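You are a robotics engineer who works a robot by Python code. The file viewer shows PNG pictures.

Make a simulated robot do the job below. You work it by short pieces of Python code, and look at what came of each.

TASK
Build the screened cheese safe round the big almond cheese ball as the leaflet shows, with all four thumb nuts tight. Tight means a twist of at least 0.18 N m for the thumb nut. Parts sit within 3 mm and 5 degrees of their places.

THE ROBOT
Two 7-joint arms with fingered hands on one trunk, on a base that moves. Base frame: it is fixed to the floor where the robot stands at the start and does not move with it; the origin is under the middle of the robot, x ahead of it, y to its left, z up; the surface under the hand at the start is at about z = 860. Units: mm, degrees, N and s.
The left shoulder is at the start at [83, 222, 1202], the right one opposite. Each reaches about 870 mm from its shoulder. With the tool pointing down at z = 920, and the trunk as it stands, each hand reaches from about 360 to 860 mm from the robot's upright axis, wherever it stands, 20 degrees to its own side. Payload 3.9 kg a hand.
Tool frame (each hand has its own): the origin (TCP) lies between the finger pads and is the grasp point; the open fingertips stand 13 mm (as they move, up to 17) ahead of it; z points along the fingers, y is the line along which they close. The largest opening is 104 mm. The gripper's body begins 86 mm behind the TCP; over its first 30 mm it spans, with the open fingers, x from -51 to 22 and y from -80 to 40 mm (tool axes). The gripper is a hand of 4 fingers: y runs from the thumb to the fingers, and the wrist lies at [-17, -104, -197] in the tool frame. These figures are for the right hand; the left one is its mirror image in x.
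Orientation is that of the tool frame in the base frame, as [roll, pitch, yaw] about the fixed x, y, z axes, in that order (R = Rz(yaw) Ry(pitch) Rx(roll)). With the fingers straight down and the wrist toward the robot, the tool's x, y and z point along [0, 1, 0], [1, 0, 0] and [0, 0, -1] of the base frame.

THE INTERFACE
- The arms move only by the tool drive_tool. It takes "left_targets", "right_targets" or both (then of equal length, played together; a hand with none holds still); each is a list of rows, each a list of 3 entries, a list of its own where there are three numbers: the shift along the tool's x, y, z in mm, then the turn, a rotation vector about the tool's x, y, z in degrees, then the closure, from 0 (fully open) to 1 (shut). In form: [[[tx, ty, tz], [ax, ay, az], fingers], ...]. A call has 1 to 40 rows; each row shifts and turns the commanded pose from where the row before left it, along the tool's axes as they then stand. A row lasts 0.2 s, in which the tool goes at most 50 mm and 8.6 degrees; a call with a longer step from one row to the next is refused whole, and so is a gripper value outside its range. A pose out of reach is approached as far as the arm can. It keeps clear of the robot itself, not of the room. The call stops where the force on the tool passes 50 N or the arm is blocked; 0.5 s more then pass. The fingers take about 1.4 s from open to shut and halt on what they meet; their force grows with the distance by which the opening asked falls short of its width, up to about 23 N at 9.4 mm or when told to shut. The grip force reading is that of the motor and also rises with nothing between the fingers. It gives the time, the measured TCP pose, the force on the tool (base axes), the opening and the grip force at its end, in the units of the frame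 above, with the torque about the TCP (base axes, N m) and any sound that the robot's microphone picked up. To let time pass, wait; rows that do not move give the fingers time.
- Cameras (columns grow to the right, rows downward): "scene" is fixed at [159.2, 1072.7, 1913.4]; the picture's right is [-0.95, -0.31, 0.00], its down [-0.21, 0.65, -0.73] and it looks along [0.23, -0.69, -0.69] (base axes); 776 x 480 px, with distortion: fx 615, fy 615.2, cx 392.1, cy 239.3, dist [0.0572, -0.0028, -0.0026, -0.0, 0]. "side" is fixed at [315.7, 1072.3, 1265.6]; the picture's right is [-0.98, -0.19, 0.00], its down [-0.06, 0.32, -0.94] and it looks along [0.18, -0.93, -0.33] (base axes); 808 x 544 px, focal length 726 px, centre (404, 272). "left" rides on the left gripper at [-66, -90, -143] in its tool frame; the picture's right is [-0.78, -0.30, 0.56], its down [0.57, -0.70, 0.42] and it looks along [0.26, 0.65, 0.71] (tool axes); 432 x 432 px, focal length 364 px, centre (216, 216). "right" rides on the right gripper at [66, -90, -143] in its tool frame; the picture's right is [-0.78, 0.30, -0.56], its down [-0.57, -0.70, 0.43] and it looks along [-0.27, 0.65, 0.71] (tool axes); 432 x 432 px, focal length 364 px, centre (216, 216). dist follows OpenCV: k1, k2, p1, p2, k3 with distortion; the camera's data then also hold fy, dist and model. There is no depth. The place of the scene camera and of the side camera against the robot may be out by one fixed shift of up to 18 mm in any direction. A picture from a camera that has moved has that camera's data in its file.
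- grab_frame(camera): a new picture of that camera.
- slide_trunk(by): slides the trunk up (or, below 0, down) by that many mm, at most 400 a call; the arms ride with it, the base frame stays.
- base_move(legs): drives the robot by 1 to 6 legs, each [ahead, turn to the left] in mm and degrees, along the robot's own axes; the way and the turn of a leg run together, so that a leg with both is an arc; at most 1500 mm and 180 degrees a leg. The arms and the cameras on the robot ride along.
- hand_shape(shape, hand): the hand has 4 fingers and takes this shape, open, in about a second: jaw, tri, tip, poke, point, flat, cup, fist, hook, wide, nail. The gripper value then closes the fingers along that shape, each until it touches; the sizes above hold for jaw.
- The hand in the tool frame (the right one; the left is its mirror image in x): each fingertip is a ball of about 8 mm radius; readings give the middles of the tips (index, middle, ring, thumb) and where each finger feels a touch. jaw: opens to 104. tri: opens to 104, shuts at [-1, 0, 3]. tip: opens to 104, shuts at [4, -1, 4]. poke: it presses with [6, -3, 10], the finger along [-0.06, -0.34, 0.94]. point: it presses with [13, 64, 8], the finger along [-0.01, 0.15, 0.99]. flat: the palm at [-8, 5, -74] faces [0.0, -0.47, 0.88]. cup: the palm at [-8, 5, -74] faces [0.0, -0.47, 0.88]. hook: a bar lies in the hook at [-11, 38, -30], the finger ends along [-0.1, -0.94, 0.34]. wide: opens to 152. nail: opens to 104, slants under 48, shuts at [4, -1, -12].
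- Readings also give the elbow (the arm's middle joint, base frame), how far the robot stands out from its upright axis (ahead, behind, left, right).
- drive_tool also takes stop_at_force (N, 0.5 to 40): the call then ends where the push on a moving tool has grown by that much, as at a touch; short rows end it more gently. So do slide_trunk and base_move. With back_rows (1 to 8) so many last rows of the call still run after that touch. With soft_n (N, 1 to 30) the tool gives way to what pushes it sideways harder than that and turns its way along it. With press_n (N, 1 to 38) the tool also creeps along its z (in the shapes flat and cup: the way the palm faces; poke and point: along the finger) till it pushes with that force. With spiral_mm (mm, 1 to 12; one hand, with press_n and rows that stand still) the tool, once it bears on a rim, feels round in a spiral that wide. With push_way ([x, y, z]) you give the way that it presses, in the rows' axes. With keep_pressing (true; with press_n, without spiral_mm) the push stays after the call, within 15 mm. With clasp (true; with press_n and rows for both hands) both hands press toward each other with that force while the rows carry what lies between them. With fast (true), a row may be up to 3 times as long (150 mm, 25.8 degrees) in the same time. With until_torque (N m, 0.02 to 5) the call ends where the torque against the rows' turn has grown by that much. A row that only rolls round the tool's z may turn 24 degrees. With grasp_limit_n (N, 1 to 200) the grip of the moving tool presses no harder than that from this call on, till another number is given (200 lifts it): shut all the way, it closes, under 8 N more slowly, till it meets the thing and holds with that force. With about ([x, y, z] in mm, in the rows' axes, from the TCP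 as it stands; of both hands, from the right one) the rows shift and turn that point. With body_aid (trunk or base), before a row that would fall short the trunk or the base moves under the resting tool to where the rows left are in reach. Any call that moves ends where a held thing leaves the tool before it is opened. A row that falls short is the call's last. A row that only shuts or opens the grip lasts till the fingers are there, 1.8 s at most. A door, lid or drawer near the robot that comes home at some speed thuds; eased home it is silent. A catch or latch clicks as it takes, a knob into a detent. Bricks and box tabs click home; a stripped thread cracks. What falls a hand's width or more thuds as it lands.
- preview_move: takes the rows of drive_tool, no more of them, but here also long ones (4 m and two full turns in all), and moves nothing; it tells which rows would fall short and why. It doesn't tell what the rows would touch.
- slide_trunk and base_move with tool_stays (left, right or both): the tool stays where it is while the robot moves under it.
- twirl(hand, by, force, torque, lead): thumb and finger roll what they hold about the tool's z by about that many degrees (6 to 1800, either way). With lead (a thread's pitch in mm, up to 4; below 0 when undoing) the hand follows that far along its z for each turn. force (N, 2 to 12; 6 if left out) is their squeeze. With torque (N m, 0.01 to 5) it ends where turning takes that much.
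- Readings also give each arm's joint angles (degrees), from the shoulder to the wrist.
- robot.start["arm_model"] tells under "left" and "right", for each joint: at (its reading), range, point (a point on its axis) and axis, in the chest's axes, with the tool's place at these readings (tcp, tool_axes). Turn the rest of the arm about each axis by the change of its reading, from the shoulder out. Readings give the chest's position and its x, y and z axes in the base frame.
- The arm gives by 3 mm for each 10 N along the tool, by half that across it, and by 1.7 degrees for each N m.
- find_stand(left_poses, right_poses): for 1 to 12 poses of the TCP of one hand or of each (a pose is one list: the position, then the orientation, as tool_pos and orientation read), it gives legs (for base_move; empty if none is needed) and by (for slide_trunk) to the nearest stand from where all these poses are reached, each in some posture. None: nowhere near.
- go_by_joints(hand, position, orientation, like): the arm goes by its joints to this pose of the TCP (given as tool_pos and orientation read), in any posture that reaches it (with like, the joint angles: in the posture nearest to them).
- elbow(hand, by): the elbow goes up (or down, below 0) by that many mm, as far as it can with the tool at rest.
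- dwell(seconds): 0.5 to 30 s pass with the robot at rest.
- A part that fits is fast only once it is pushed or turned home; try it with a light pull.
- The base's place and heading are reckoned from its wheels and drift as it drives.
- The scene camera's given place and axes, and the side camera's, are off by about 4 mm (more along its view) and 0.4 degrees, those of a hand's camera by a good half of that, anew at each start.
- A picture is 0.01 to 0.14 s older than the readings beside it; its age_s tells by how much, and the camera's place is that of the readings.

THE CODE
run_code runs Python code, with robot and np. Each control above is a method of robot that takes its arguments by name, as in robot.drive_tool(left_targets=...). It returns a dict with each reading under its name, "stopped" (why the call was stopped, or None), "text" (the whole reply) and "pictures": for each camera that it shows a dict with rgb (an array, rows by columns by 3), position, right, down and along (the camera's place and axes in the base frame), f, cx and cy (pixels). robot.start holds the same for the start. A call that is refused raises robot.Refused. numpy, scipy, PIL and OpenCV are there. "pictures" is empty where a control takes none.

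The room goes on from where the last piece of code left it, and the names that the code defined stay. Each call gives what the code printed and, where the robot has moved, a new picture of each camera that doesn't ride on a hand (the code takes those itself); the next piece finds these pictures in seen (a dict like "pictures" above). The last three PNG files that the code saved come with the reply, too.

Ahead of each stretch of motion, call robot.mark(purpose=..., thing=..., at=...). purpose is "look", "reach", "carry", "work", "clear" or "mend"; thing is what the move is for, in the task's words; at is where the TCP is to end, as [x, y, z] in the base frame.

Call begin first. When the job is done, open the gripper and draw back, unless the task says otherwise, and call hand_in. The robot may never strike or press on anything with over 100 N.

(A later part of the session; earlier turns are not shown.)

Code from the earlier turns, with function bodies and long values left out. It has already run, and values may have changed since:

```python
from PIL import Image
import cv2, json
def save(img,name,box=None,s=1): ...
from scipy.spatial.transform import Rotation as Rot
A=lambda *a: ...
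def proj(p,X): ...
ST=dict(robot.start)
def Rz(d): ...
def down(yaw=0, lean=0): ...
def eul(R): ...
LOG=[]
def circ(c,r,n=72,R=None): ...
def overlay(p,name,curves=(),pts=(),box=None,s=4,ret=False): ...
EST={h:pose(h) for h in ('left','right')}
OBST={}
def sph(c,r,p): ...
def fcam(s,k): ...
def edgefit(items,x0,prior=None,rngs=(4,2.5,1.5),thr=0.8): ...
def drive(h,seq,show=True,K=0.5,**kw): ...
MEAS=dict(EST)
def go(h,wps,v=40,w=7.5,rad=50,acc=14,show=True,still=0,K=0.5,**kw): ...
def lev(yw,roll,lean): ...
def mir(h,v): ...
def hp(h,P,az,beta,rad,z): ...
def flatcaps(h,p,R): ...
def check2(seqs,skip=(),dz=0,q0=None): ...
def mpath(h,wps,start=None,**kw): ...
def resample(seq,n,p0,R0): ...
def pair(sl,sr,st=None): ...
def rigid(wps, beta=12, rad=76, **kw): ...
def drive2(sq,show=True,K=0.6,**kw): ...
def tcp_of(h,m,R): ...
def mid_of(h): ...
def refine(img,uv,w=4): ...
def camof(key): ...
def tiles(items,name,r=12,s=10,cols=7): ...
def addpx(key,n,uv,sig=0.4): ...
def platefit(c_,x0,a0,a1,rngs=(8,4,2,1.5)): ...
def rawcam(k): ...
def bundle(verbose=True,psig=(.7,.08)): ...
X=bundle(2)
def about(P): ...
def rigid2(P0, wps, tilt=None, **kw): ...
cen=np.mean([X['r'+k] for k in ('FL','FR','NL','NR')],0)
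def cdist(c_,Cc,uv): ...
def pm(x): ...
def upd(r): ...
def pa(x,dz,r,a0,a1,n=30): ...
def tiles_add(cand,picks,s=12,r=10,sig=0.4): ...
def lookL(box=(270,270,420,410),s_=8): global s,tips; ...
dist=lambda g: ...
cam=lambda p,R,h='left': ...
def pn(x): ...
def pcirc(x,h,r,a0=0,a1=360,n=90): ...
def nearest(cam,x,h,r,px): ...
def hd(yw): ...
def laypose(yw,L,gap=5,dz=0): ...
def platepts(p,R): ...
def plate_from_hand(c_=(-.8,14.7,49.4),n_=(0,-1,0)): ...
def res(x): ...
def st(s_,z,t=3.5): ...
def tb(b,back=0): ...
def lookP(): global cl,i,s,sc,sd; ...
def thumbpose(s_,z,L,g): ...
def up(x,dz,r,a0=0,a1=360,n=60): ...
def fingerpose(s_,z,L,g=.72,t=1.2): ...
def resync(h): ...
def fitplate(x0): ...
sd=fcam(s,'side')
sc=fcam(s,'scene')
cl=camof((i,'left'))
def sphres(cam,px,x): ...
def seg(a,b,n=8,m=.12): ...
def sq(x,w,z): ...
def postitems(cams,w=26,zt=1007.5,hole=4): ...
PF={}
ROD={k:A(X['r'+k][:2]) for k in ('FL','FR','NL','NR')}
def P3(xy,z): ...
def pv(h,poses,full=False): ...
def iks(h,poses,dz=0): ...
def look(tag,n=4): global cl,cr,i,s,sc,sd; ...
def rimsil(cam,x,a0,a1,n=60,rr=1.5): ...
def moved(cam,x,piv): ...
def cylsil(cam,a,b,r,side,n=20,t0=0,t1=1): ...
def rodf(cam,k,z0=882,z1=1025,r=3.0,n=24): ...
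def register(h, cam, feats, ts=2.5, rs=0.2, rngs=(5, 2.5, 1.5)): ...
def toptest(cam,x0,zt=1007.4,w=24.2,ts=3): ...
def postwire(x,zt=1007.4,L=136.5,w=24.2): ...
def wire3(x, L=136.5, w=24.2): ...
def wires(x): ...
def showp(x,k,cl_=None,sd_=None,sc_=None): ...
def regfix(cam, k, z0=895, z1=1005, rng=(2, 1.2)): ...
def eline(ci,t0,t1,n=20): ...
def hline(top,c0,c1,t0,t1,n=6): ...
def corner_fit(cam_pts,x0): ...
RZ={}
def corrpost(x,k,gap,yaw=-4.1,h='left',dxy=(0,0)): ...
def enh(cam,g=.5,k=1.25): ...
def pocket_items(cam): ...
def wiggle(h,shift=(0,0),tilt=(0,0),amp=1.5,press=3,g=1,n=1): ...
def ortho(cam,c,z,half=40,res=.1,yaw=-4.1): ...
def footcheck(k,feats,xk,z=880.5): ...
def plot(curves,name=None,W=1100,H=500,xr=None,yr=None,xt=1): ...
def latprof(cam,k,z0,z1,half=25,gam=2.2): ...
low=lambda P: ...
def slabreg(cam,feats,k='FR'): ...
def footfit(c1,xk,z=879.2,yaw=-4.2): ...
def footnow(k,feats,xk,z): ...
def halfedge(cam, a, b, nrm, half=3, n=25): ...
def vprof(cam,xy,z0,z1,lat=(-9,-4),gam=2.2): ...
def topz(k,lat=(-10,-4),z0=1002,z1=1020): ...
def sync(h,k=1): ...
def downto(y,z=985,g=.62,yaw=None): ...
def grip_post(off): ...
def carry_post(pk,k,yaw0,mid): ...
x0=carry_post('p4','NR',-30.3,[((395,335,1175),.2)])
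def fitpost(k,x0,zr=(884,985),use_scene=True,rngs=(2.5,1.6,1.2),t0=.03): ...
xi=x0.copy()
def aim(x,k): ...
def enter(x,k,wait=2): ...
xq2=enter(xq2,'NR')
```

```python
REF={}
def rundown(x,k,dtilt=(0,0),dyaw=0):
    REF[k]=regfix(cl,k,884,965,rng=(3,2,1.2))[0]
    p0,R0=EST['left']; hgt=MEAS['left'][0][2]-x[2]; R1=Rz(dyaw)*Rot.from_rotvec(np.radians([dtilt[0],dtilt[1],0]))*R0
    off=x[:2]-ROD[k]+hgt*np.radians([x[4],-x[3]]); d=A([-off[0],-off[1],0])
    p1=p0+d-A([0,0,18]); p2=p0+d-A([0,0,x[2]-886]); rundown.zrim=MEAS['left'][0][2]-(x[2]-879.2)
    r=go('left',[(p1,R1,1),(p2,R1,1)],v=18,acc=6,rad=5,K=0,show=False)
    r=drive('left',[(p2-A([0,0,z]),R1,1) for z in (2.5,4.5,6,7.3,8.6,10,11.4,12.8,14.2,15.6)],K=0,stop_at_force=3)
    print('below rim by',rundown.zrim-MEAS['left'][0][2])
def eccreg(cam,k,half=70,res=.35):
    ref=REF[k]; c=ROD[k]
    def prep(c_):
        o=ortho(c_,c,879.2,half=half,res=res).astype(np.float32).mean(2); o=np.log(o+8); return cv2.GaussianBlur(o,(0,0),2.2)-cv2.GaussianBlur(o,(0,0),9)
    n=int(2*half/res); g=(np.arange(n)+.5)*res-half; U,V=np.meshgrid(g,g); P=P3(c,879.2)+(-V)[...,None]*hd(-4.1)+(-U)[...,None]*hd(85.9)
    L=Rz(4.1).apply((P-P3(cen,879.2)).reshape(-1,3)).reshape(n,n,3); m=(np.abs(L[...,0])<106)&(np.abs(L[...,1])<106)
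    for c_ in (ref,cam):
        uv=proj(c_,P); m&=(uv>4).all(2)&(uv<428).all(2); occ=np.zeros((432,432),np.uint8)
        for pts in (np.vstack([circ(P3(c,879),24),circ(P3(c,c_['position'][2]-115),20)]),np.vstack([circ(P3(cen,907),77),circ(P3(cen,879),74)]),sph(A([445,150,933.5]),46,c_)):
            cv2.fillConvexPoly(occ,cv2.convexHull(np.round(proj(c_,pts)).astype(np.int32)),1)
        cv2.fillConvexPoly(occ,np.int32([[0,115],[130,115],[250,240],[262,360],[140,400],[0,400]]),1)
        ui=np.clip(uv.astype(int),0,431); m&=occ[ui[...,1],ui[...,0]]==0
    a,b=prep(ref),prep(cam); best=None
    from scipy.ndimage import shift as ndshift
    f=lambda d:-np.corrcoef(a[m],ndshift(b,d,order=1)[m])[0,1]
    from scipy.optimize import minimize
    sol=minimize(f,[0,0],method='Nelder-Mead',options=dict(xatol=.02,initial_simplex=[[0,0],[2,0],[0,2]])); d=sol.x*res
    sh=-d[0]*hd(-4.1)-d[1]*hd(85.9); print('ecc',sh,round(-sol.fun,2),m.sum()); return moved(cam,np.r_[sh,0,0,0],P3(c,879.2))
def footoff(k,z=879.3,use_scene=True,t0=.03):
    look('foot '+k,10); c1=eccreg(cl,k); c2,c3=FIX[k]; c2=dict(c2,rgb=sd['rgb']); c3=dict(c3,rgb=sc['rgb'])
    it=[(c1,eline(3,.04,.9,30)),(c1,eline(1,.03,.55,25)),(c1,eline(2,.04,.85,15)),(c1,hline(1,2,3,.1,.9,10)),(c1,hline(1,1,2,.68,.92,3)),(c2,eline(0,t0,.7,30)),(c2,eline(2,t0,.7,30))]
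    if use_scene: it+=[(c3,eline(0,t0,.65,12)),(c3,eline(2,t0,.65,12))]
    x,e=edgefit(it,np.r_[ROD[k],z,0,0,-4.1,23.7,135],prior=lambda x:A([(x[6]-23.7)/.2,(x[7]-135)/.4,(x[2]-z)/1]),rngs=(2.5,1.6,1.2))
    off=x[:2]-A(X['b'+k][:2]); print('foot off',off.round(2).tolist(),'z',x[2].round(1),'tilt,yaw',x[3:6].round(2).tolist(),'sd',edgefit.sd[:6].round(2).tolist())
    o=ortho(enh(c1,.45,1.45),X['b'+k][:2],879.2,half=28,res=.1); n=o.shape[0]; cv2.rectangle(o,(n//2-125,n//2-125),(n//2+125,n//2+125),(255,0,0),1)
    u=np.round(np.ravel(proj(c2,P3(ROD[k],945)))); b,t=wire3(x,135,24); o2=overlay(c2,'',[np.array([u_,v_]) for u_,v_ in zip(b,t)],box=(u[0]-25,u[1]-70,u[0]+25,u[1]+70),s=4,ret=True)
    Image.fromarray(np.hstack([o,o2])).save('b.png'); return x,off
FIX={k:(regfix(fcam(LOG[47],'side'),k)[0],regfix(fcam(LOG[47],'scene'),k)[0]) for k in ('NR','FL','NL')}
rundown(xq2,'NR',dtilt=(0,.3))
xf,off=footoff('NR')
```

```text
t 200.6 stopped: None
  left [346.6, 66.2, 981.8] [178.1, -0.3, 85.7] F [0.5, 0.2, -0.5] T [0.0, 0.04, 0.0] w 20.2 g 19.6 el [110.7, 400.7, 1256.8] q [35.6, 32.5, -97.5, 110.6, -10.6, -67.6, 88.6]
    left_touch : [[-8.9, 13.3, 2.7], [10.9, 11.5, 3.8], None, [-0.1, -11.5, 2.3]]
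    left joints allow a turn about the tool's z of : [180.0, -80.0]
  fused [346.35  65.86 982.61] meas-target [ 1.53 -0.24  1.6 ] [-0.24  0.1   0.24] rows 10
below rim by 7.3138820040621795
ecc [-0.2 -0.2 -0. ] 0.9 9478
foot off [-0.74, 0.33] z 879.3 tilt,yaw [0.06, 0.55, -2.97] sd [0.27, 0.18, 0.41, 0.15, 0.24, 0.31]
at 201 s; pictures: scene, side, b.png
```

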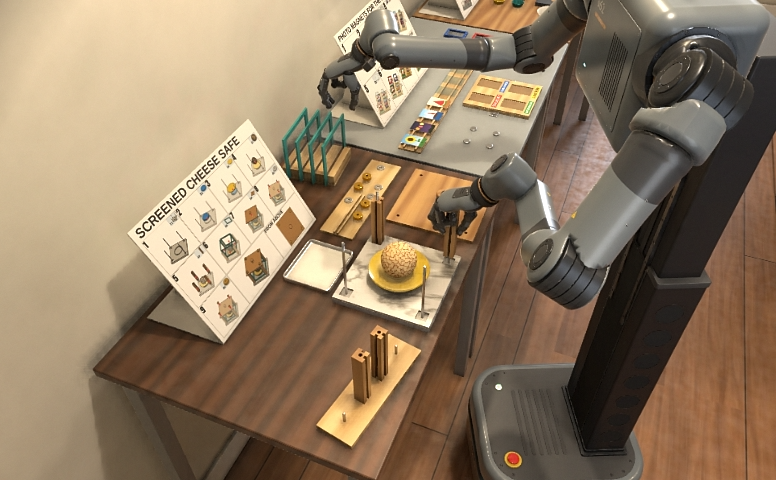

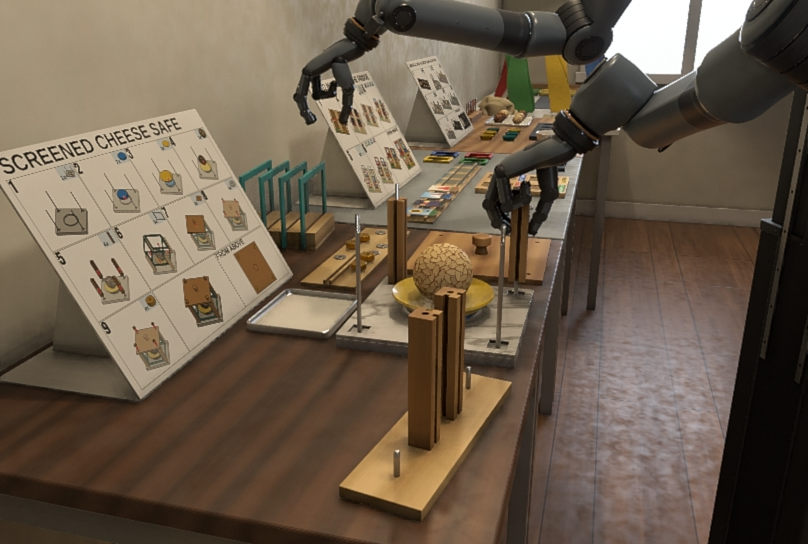

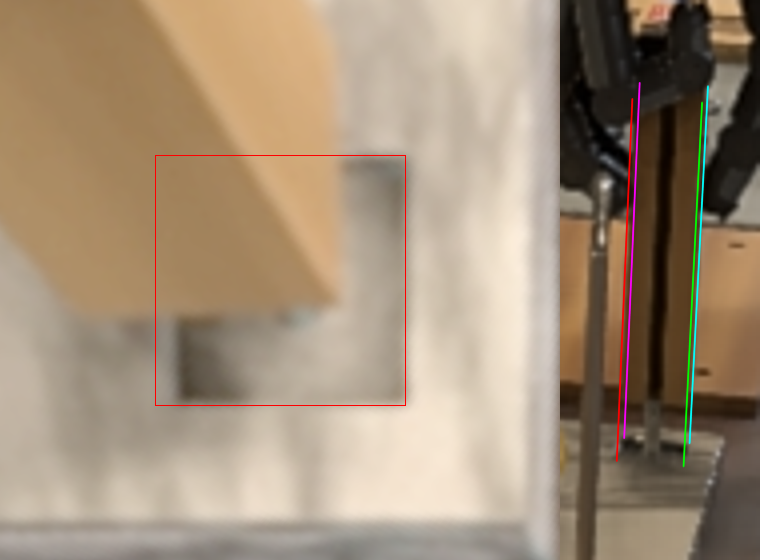

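```python
import inspect
look('resume',10)
save(sd['rgb'],'a.png',box=(250,150,600,450),s=3)
save(enh(cl)['rgb'],'b.png',s=2)
save(sc['rgb'],'c.png',box=(250,120,550,350),s=3.5)
```

```text
at 201 s; pictures: a.png, b.png, c.png
```

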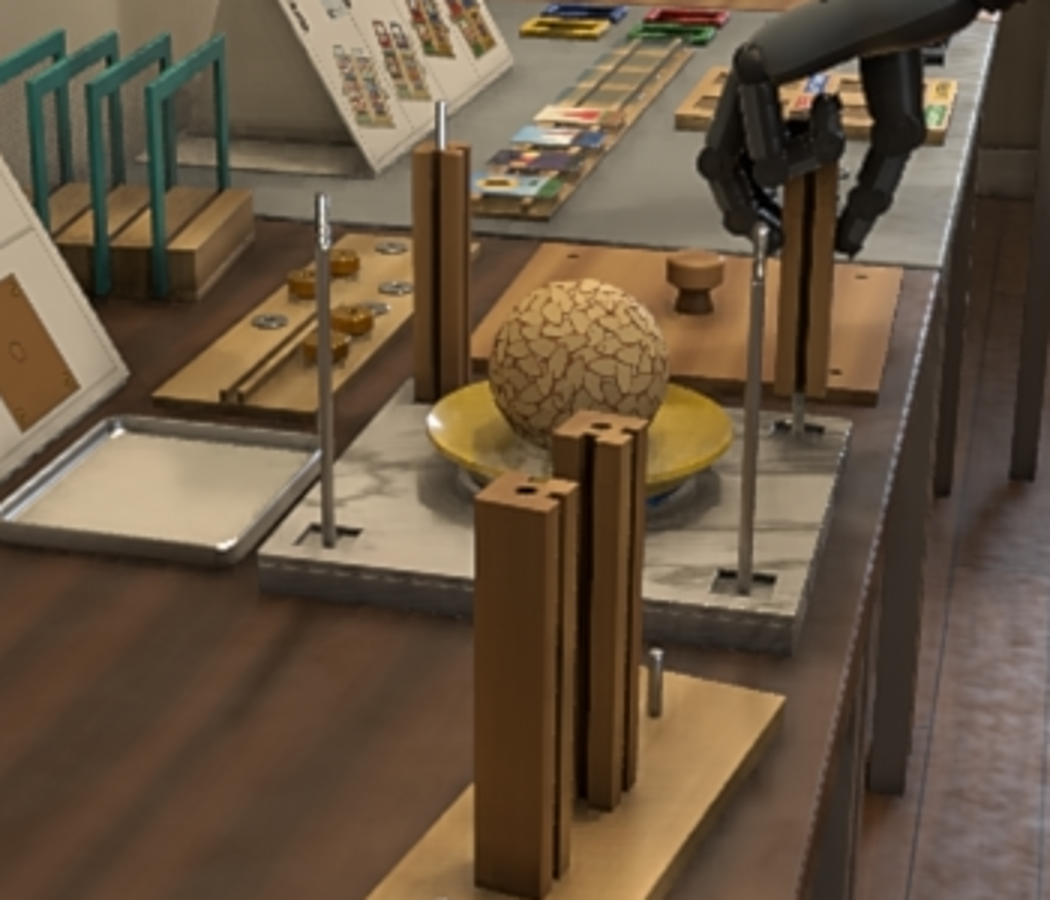

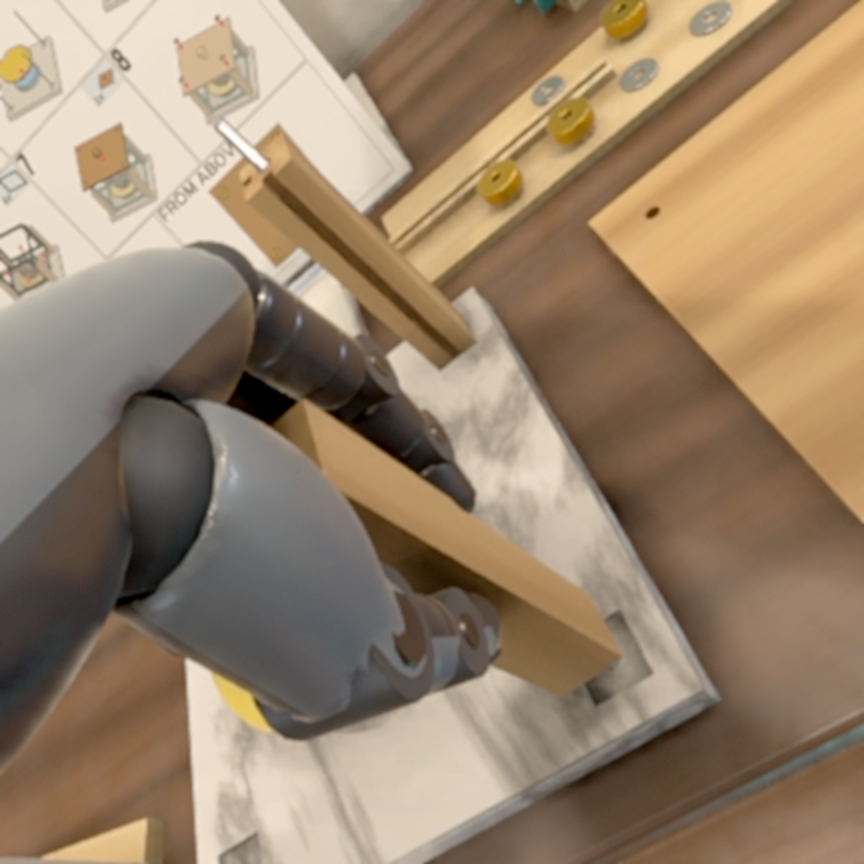

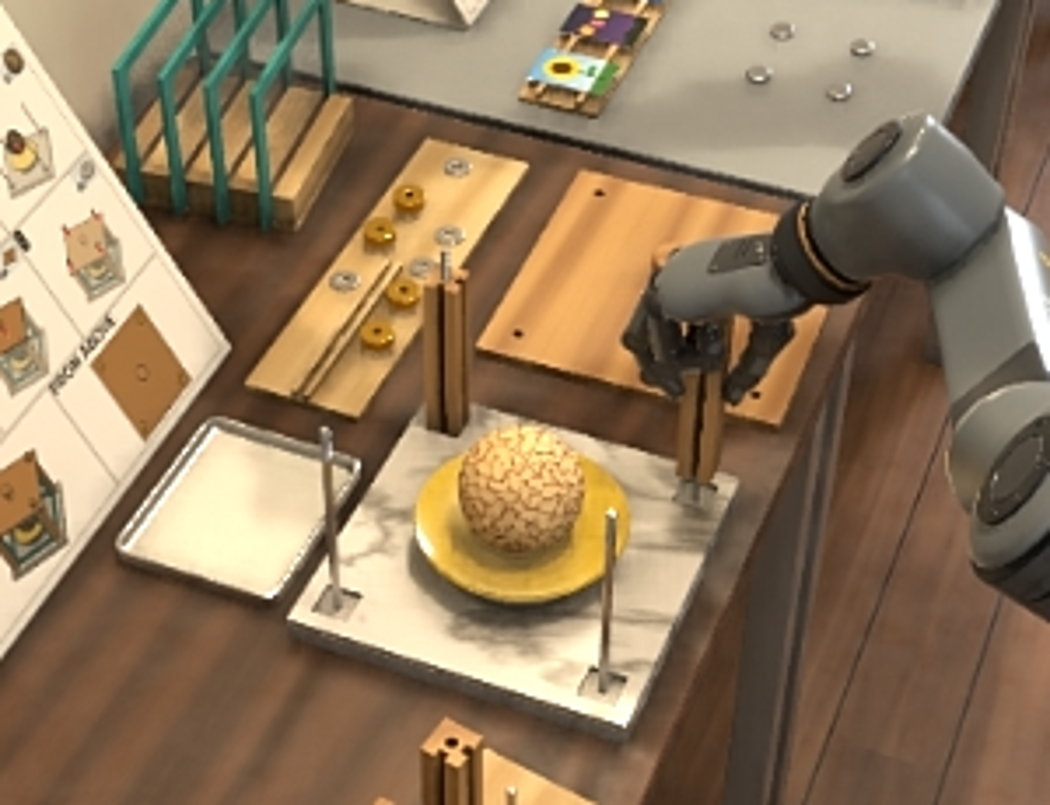

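```python
k='NR'
print(ST['left_fingertips'], ST.get('left_touch'), ST['left_force'], ST['left_torque'], ST['left_gripper_width'],ST['left_gripper_force'])
print(EST['left'][0],MEAS['left'][0],eul(MEAS['left'][1]))
c1=eccreg(cl,k); c2,c3=FIX[k]; c2=dict(c2,rgb=sd['rgb']); c3=dict(c3,rgb=sc['rgb'])
for z in (898,902,906):
    it=[(c1,eline(3,.04,.9,30)),(c1,eline(1,.03,.4,25)),(c1,eline(2,.04,.85,15)),(c1,hline(0,2,3,.1,.9,10)),(c1,hline(0,1,2,.68,.92,3)),(c1,hline(1,2,3,.1,.9,10)),(c2,eline(0,.03,.6,30)),(c2,eline(2,.03,.6,30)),(c2,hline(0,0,1,.05,.33,3)),(c2,hline(0,0,1,.67,.95,3)),(c3,eline(0,.03,.5,12)),(c3,eline(2,.03,.5,12))]
    x,e=edgefit(it,np.r_[ROD[k],z,0,0,-4.1,23.7,135],prior=lambda x:A([(x[6]-23.7)/.2,(x[7]-135)/.4]),rngs=(4,2.5,1.6,1.2))
    print(x.round(2).tolist(),e,edgefit.sd.round(2), x[:2]-A(X['bNR'][:2]))
b,t=wire3(x,135,24)
overlay(enh(c1),'b.png',[np.array(b),np.array(t)]+[np.array([u,v]) for u,v in zip(b,t)]+[np.array(sq(np.r_[X['bNR'][:2],-4.1],25,879.2))],box=(120,180,380,400),s=4)
u=np.round(np.ravel(proj(c2,P3(ROD[k],960)))); overlay(c2,'a.png',[np.array([u_,v_]) for u_,v_ in zip(b,t)]+[np.array(b),np.array(t)],box=(u[0]-45,u[1]-70,u[0]+45,u[1]+70),s=7)
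```

```text
[[-8.2, 17.4, 3.9], [10.7, 16.7, 2.9], [30.1, -4.6, -64.4], [0.7, -17.1, 2.0]] [[-8.9, 13.3, 2.7], [10.9, 11.5, 3.8], None, [-0.1, -11.5, 2.3]] [0.5, 0.2, -0.5] [0.0, 0.04, 0.0] 20.2 19.6
[344.8  66.1 981. ] [346.3  65.9 982.6] [178.0270683354377, -0.3302379770463485, 85.74766343866798]
ecc [-0.1 -0.2 -0. ] 0.9 9478
[349.13, 67.62, 894.04, 0.69, -0.29, -3.16, 23.48, 134.98] 0.15041442047821588 [0.2 0.1 0.3 0.1 0.2 0.3 0.1 0.2] [0.1 0.9]
[348.47, 66.96, 902.57, 0.02, 0.53, -3.08, 23.59, 135.82] 0.13415153329755378 [0.2 0.1 0.3 0.1 0.2 0.3 0.1 0.7] [-0.6  0.2]
[348.48, 66.96, 902.57, 0.02, 0.52, -3.08, 23.59, 135.84] 0.13449676783382708 [0.2 0.1 0.3 0.1 0.2 0.3 0.1 0.7] [-0.6  0.3]
at 201 s; pictures: b.png, a.png
```

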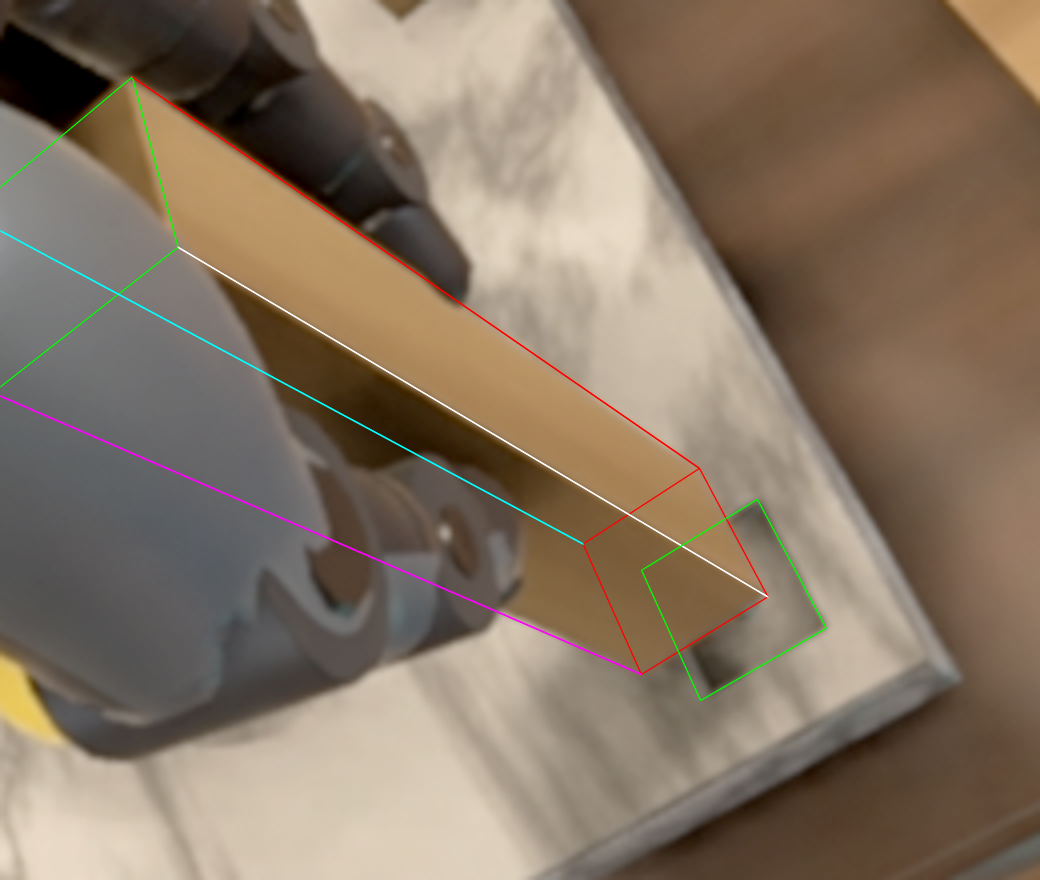

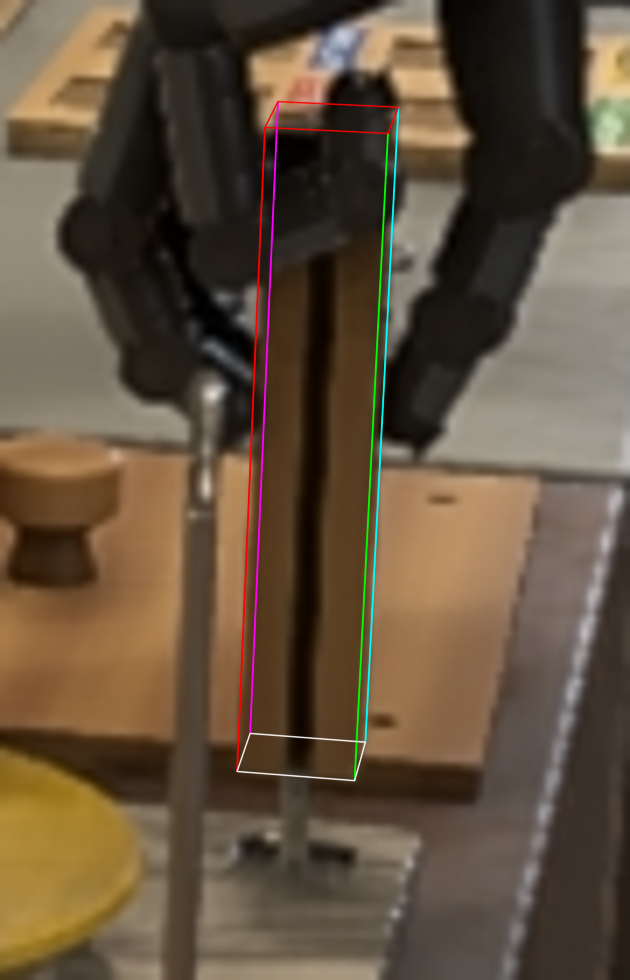

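```python
robot.mark(purpose='carry',thing='post',at=[346,66,956])
p0,R0=EST['left']; R1=Rz(-1.0)*Rot.from_rotvec(np.radians([0,-.55,0]))*R0
zs=(2,6,10,14,17.5,20,22,23.3,24.5,25.7,26.9)
z0=MEAS['left'][0][2]
r=drive('left',[(p0-A([0,0,z]),R1,1) for z in zs],K=0,stop_at_force=3)
print('went',z0-MEAS['left'][0][2])
look('foot NR',10)
c1=eccreg(cl,k); c2,c3=FIX[k]; c2=dict(c2,rgb=sd['rgb']); c3=dict(c3,rgb=sc['rgb'])
zz=902.6-(z0-MEAS['left'][0][2])
it=[(c1,eline(3,.06,.9,30)),(c1,eline(1,.06,.4,25)),(c1,eline(2,.06,.85,15)),(c1,hline(1,2,3,.1,.9,10)),(c2,eline(0,.06,.55,30)),(c2,eline(2,.06,.55,30)),(c3,eline(0,.06,.5,12)),(c3,eline(2,.06,.5,12))]
x,e=edgefit(it,np.r_[ROD[k],zz,0,0,-4.1,23.6,135.8],prior=lambda x:A([(x[6]-23.6)/.2,(x[7]-135.8)/.1]),rngs=(3,2.5,1.6,1.2))
print(x.round(2).tolist(),e,edgefit.sd.round(2), x[:2]-A(X['bNR'][:2]))
b,t=wire3(x,135.8,24)
overlay(enh(c1),'b.png',[np.array(b),np.array(t)]+[np.array([u,v]) for u,v in zip(b,t)]+[np.array(sq(np.r_[X['bNR'][:2],-4.1],25,879.2))],box=(120,180,380,400),s=4)
u=np.round(np.ravel(proj(c2,P3(ROD[k],960)))); overlay(c2,'a.png',[],box=(u[0]-45,u[1]-70,u[0]+45,u[1]+70),s=7)
```

```text
t 203.2 stopped: stopped in row 10 (left hand): the force on the tool changed by as much as was asked; the commanded pose now lies on the row's line, as far along as the tool got
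  left [346.4, 66.1, 958.9] [177.5, -0.7, 84.7] F [0.4, -0.2, 0.0] T [-0.04, -0.04, 0.0] w 20.1 g 19.6 el [105.8, 397.7, 1251.0] q [34.2, 31.3, -98.3, 106.1, -13.1, -64.2, 89.3]
    left_touch : [[-8.8, 13.1, 3.1], [10.9, 11.1, 2.9], None, [0.3, -12.1, 2.6]]
    left joints allow a turn about the tool's z of : [180.0, -90.0]
    stopped in row 10 (left hand) : the force on the tool changed by as much as was asked; the commanded pose now lies on the row's line, as far along as the tool got
  fused [346.2   66.58 958.35] meas-target [1.38 0.47 4.23] [0.02 0.08 0.27] rows 11
went 24.265991362466366
ecc [ 0.5 -1.3  0. ] 0.89 6714
[348.53, 66.26, 879.15, 0.29, 0.27, -3.01, 23.57, 135.8] 0.15983190211074885 [0.2 0.1 0.5 0.2 0.3 0.3 0.1 0.1] [-0.5 -0.4]
at 203 s; pictures: scene, side, b.png, a.png
```

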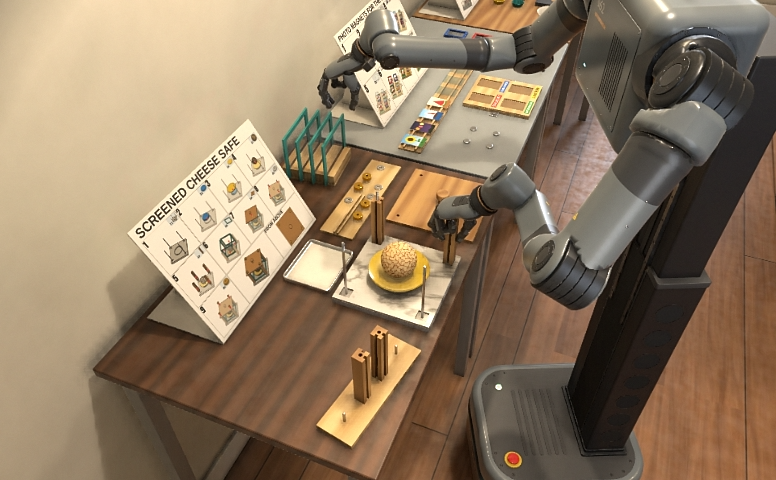

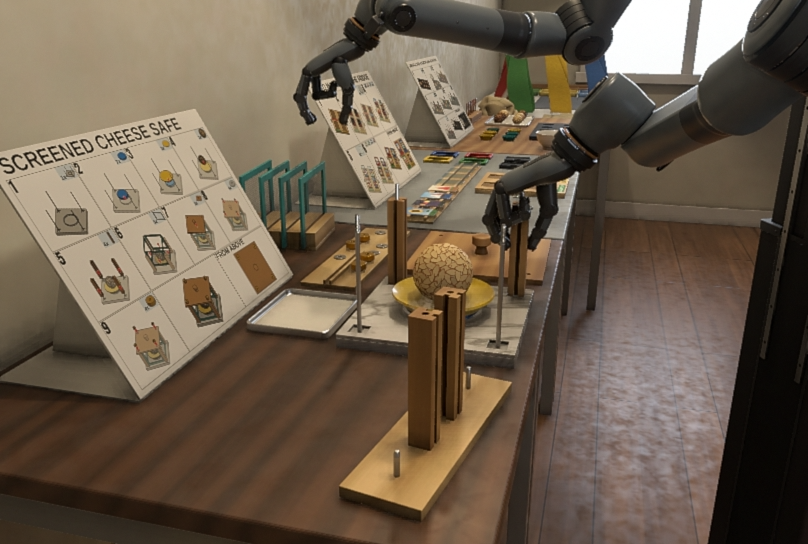

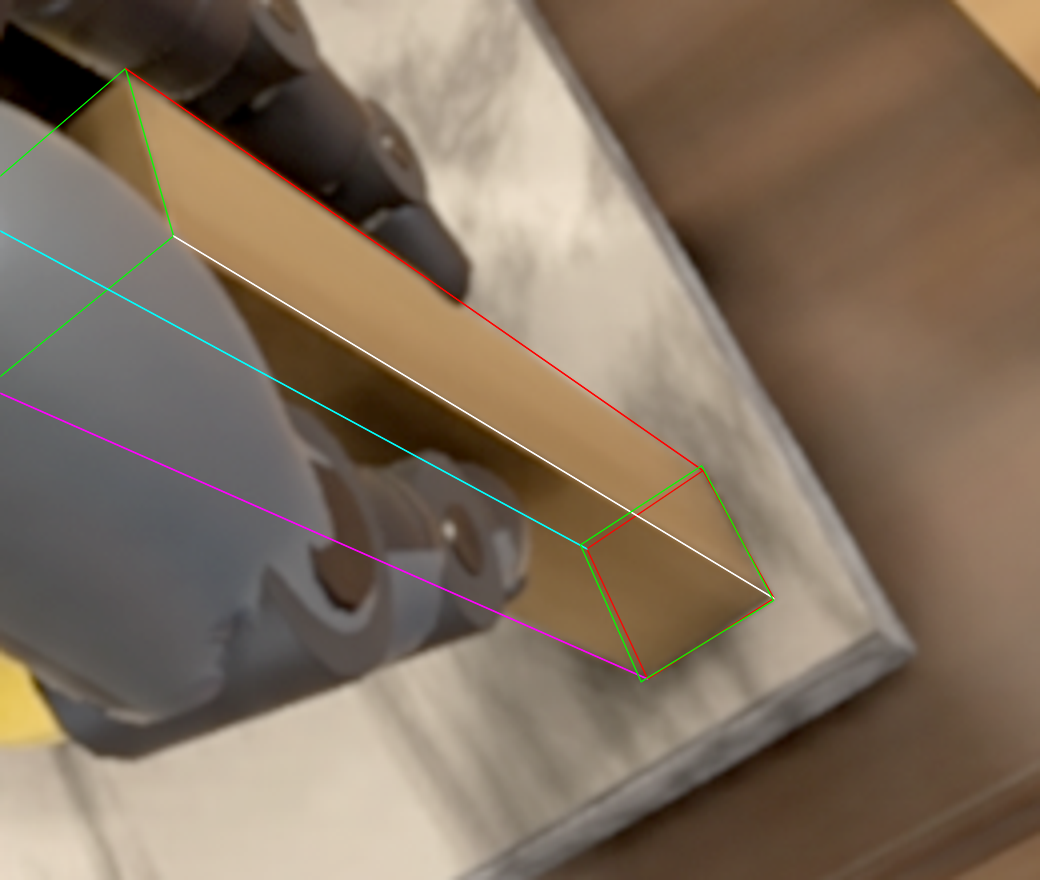

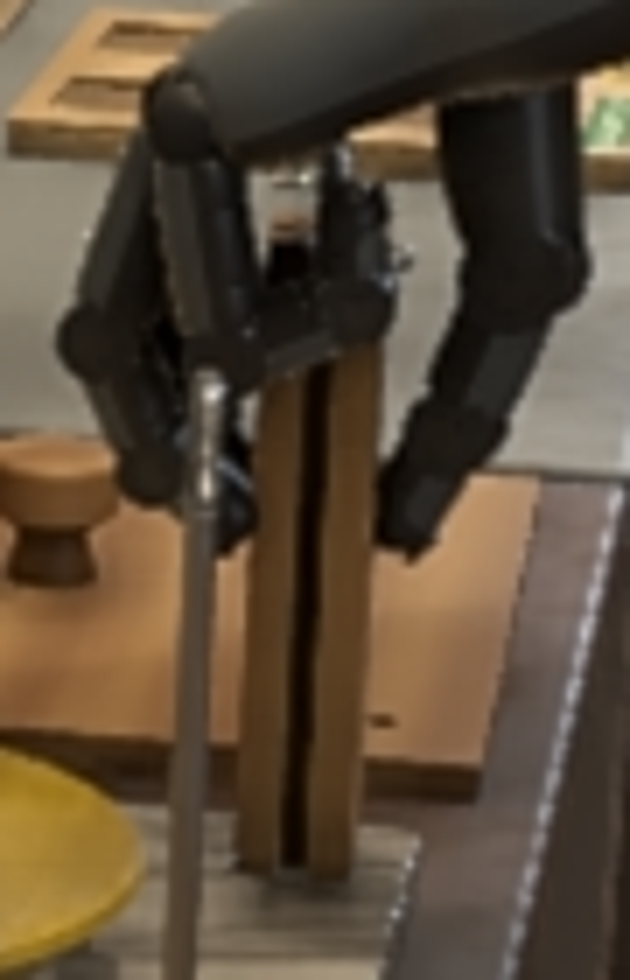

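```python
robot.mark(purpose='work',thing='post',at=[347,67,954])
p0,R0=EST['left']; z0=MEAS['left'][0][2]
seq=[]
for f in (0,.25,.5,.75,1,1,1,1):
    seq.append((p0+f*A([1.2,1.0,0]),Rz(-1.2*min(1,1.5*f))*Rot.from_rotvec(np.radians([1.1*f,-1.5*f,0]))*R0,1))
r=drive('left',seq,K=0,press_n=2)
print('went',z0-MEAS['left'][0][2])
def lowfit(k,zz):
    look('foot '+k,10)
    c1=eccreg(cl,k); c2,c3=FIX[k]; c2=dict(c2,rgb=sd['rgb']); c3=dict(c3,rgb=sc['rgb'])
    it=[(c1,eline(3,.08,.9,30)),(c1,eline(1,.08,.4,25)),(c1,eline(2,.08,.85,15)),(c1,hline(1,2,3,.1,.9,10)),(c2,eline(0,.08,.55,30)),(c2,eline(2,.08,.55,30)),(c3,eline(0,.08,.5,12)),(c3,eline(2,.08,.5,12))]
    x,e=edgefit(it,np.r_[ROD[k],zz,0,0,-4.1,23.6,135.8],prior=lambda x:A([(x[6]-23.6)/.2,(x[7]-135.8)/.1]),rngs=(3,2.5,1.6,1.2))
    print(x.round(2).tolist(),e,edgefit.sd.round(2), x[:2]-A(X['b'+k][:2]))
    b,t=wire3(x,135.8,24)
    overlay(enh(c1),'b.png',[np.array(b),np.array(t)]+[np.array([u,v]) for u,v in zip(b,t)]+[np.array(sq(np.r_[X['b'+k][:2],-4.1],25,879.2))],box=(120,180,380,400),s=4)
    u=np.round(np.ravel(proj(c2,P3(ROD[k],960)))); overlay(c2,'a.png',[],box=(u[0]-45,u[1]-70,u[0]+45,u[1]+70),s=7); return x
x=lowfit('NR',879.2-(z0-MEAS['left'][0][2]))
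```

```text
t 204.9 stopped: None
  left [347.5, 66.3, 958.4] [176.1, -1.7, 83.3] F [-0.7, 0.1, -0.6] T [0.0, 0.06, 0.02] w 20.0 g 19.6 el [106.4, 396.8, 1250.9] q [34.3, 31.5, -99.0, 105.6, -15.2, -63.6, 89.1]
    left_mean force : [-1.98, -0.4, 1.2]
    left_touch : [[-9.5, 12.7, 3.4], [11.1, 12.9, 2.5], None, [0.1, -11.7, 3.0]]
    right_mean force : [0.07, 0.27, 0.24]
    left joints allow a turn about the tool's z of : [180.0, -90.0]
  fused [347.77  66.01 958.36] meas-target [ 0.37 -1.57  0.02] [-0.25  0.02 -0.3 ] rows 8
went -0.017636941675391427
ecc [-0.9 -0.  -0. ] 0.89 8424
[349.36, 66.89, 878.92, 0.02, 0.16, -5.03, 23.58, 135.8] 0.148094907239062 [0.2 0.1 0.5 0.2 0.3 0.3 0.1 0.1] [0.3 0.2]
at 205 s; pictures: scene, side, b.png, a.png
```

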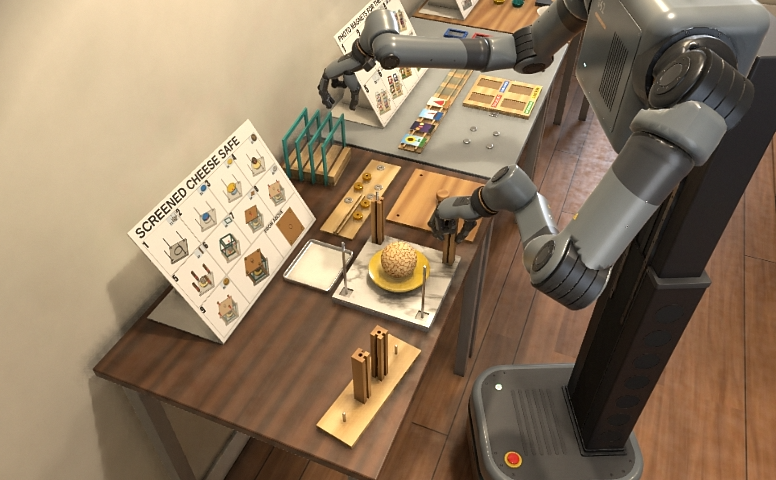

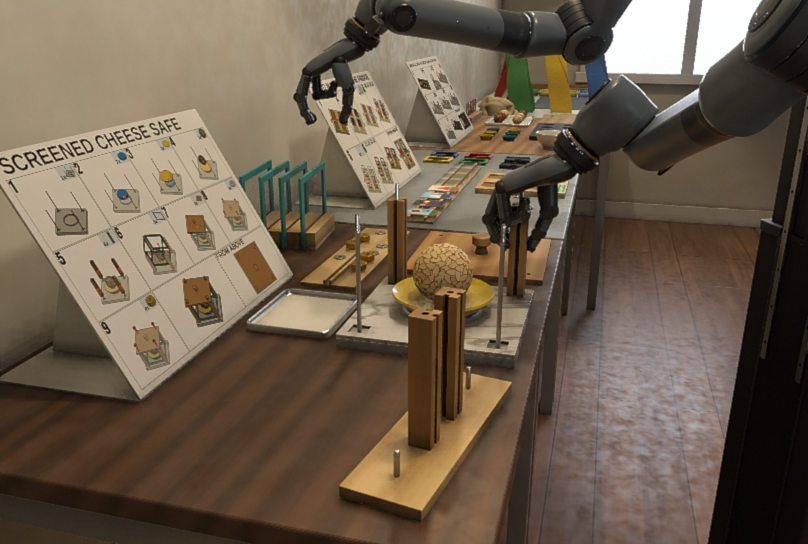

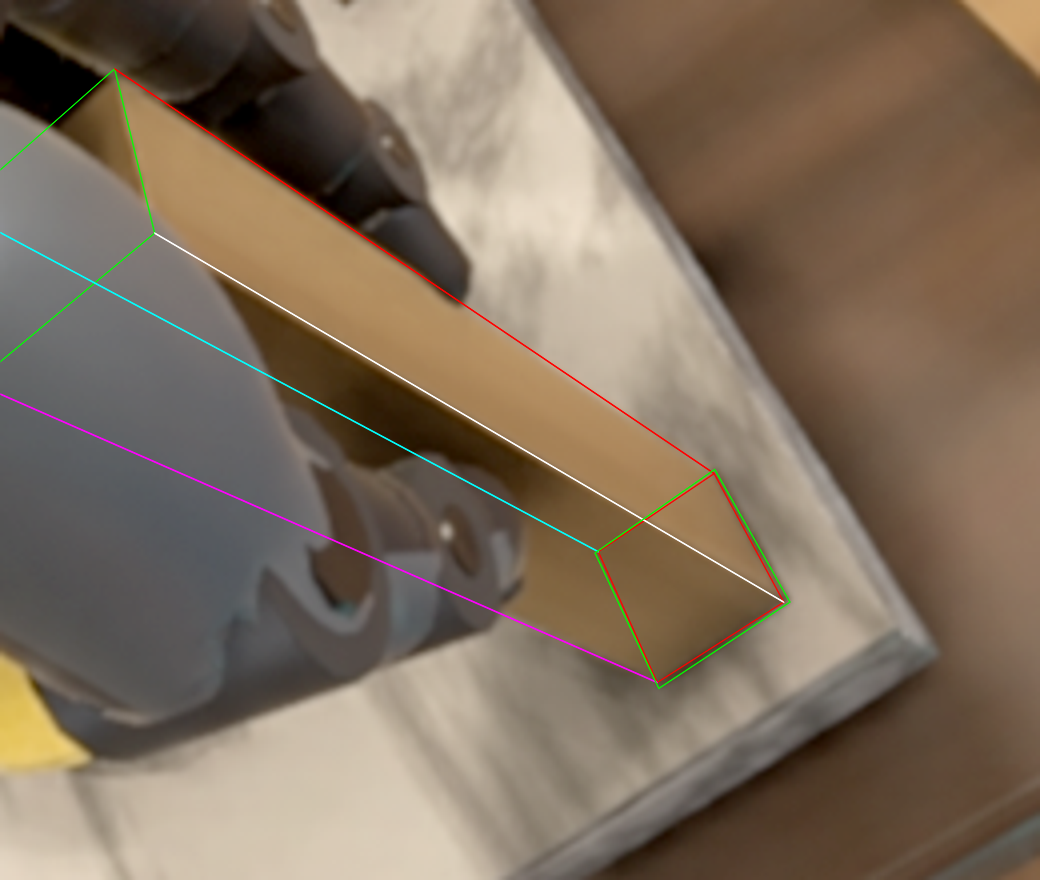

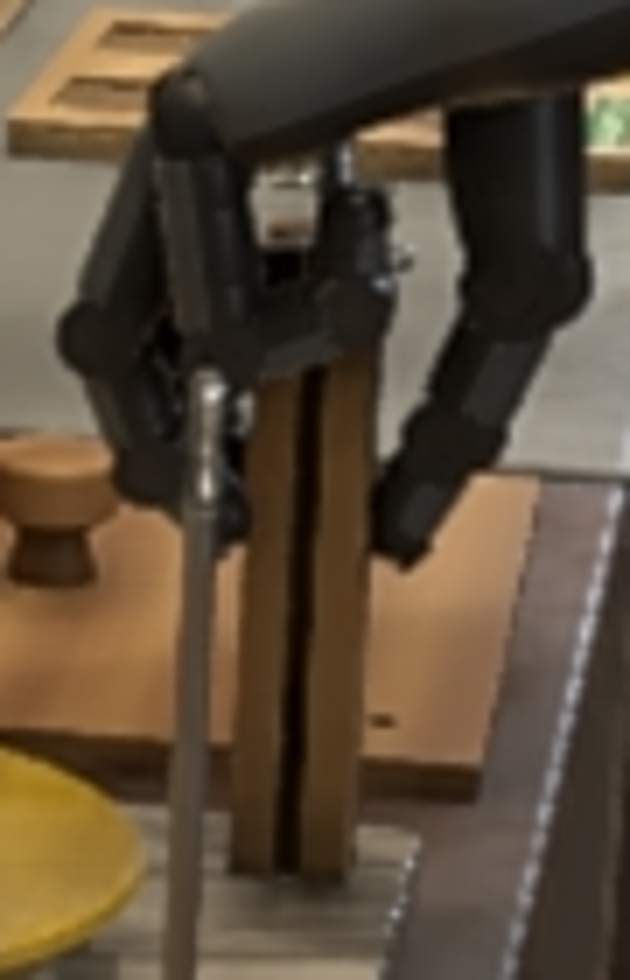

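```python
p0,R0=EST['left']; z0=MEAS['left'][0][2]
seq=[]
for f in (0,.2,.4,.6,.8,1,1,1,1):
    seq.append((p0+f*A([-.6,0,0]),Rz(.9*f)*Rot.from_rotvec(np.radians([-.2*f,.4*f,0]))*R0,1))
r=drive('left',seq,K=0,press_n=5)
print('went',z0-MEAS['left'][0][2])
x=lowfit('NR',879.2-(z0-MEAS['left'][0][2]))
```

```text
t 206.9 stopped: None
  left [347.1, 67.2, 953.0] [176.3, -1.5, 84.3] F [-2.5, 0.0, 4.2] T [0.0, 0.09, 0.0] w 20.0 g 20.6 el [104.7, 393.0, 1249.3] q [33.7, 30.8, -98.7, 104.5, -15.3, -63.8, 89.5]
    left_mean force : [-2.94, -0.25, 4.5]
    left_touch : [[-9.2, 12.6, 2.5], [10.5, 11.9, 1.9], None, [0.2, -12.5, 2.3]]
    right_mean force : [-0.13, -0.09, -0.07]
    left joints allow a turn about the tool's z of : [180.0, -90.0]
  fused [347.4   66.64 953.41] meas-target [ 0.23  0.62 -4.95] [ 0.16 -0.2   0.07] rows 9
went 4.954891147690205
ecc [-0.  -0.7  0. ] 0.88 7274
[349.34, 66.83, 874.56, 0.02, 0.24, -4.85, 23.56, 135.8] 0.15363261600036027 [0.2 0.2 0.5 0.2 0.3 0.3 0.1 0.1] [0.3 0.1]
at 207 s; pictures: scene, side, b.png, a.png
```

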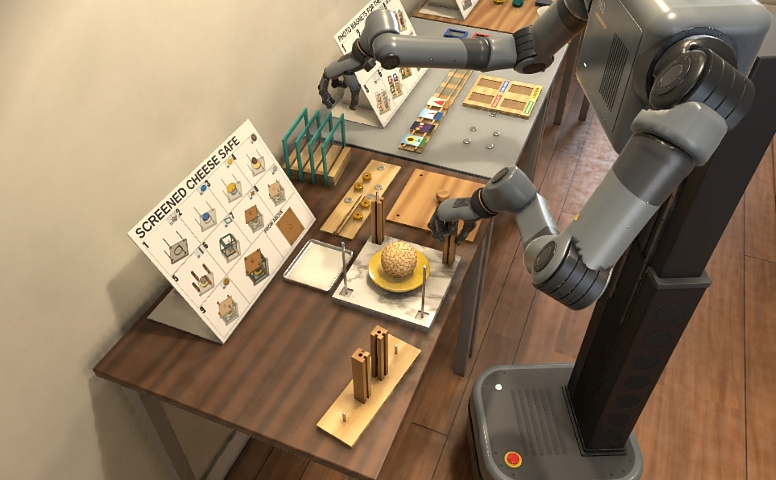

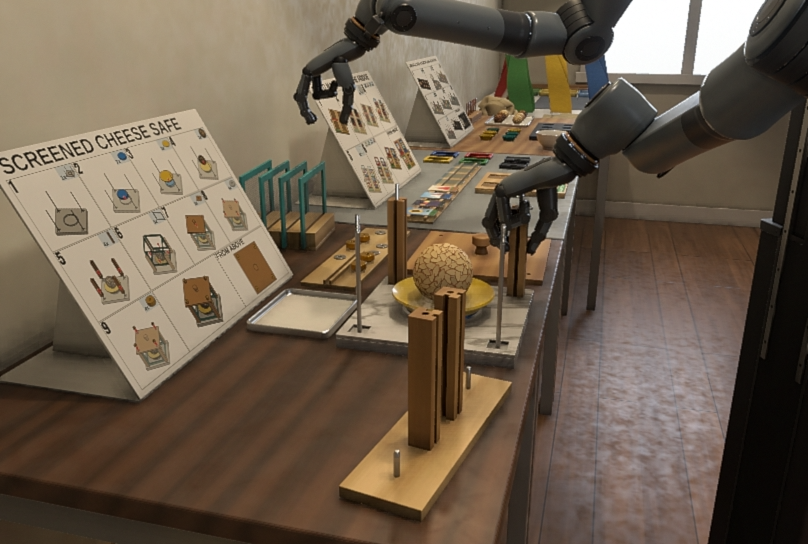

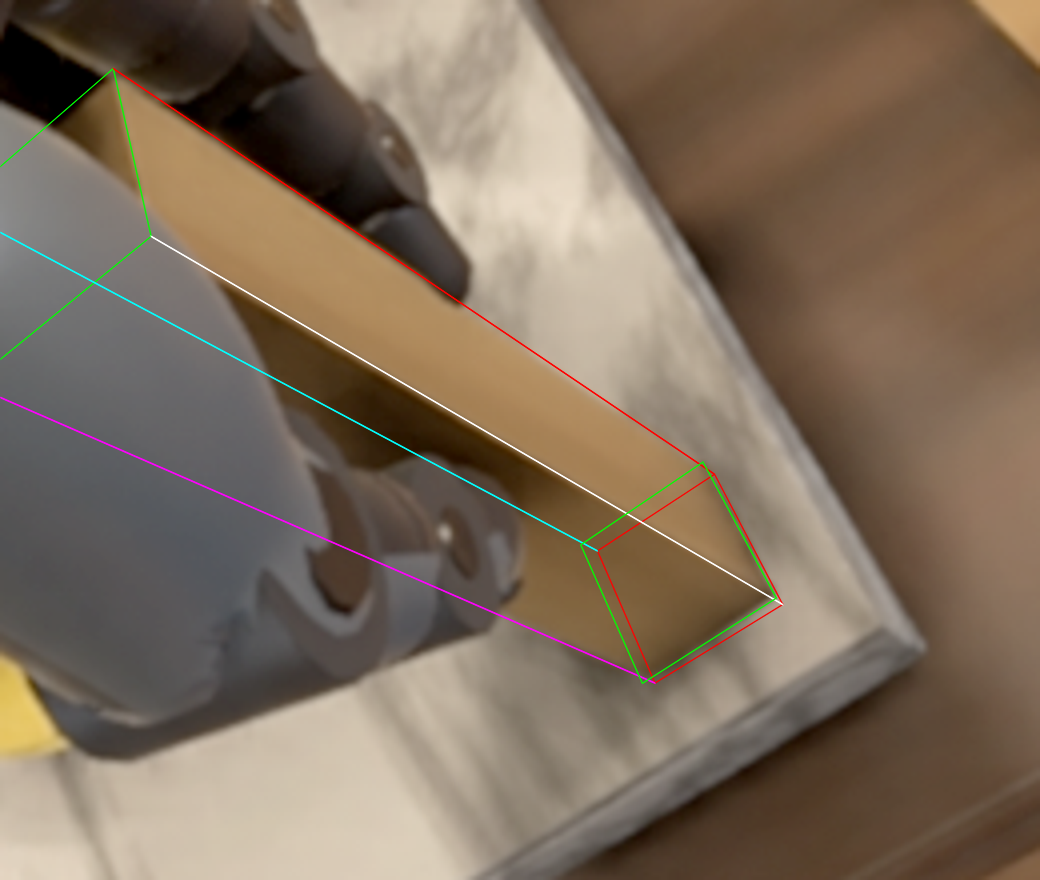

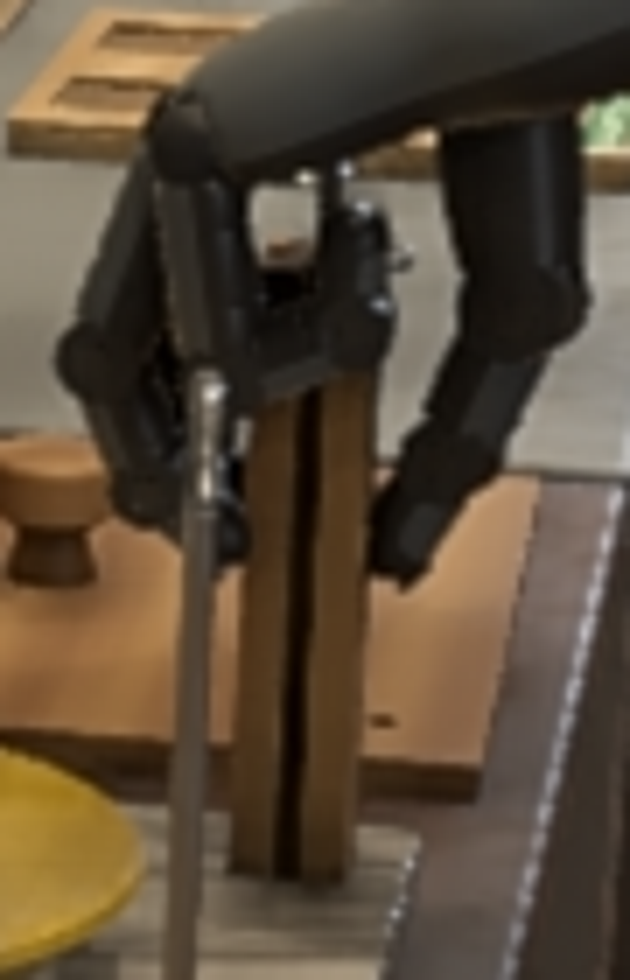

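```python
print(OBST.keys()); print(OBST['postFR'][:3] if hasattr(OBST['postFR'],'__len__') else OBST['postFR'])
p0,R0=EST['left']
Rg=down(-103.9); tgt=P3(PF['p3'],1050)-Rg.apply([.8,0,0])
print(eul(Rg),tgt)
```

```text
dict_keys(['rodFL', 'rodFR', 'rodNL', 'rodNR', 'post2', 'post3', 'scr1', 'scr2', 'scr3', 'scr4', 'leaf0.4', 'leaf0.6', 'leaf0.8', 'leaf1', 'ball', 'postFR'])
(array([529.3,  53.5, 875. ]), array([ 529.3,   53.5, 1000. ]), 17)
[180.0, -1.2722218725854067e-14, -13.900000000000025] [ 401.5  410.6 1050. ]
at 207 s; pictures: none, as the robot has not moved
```

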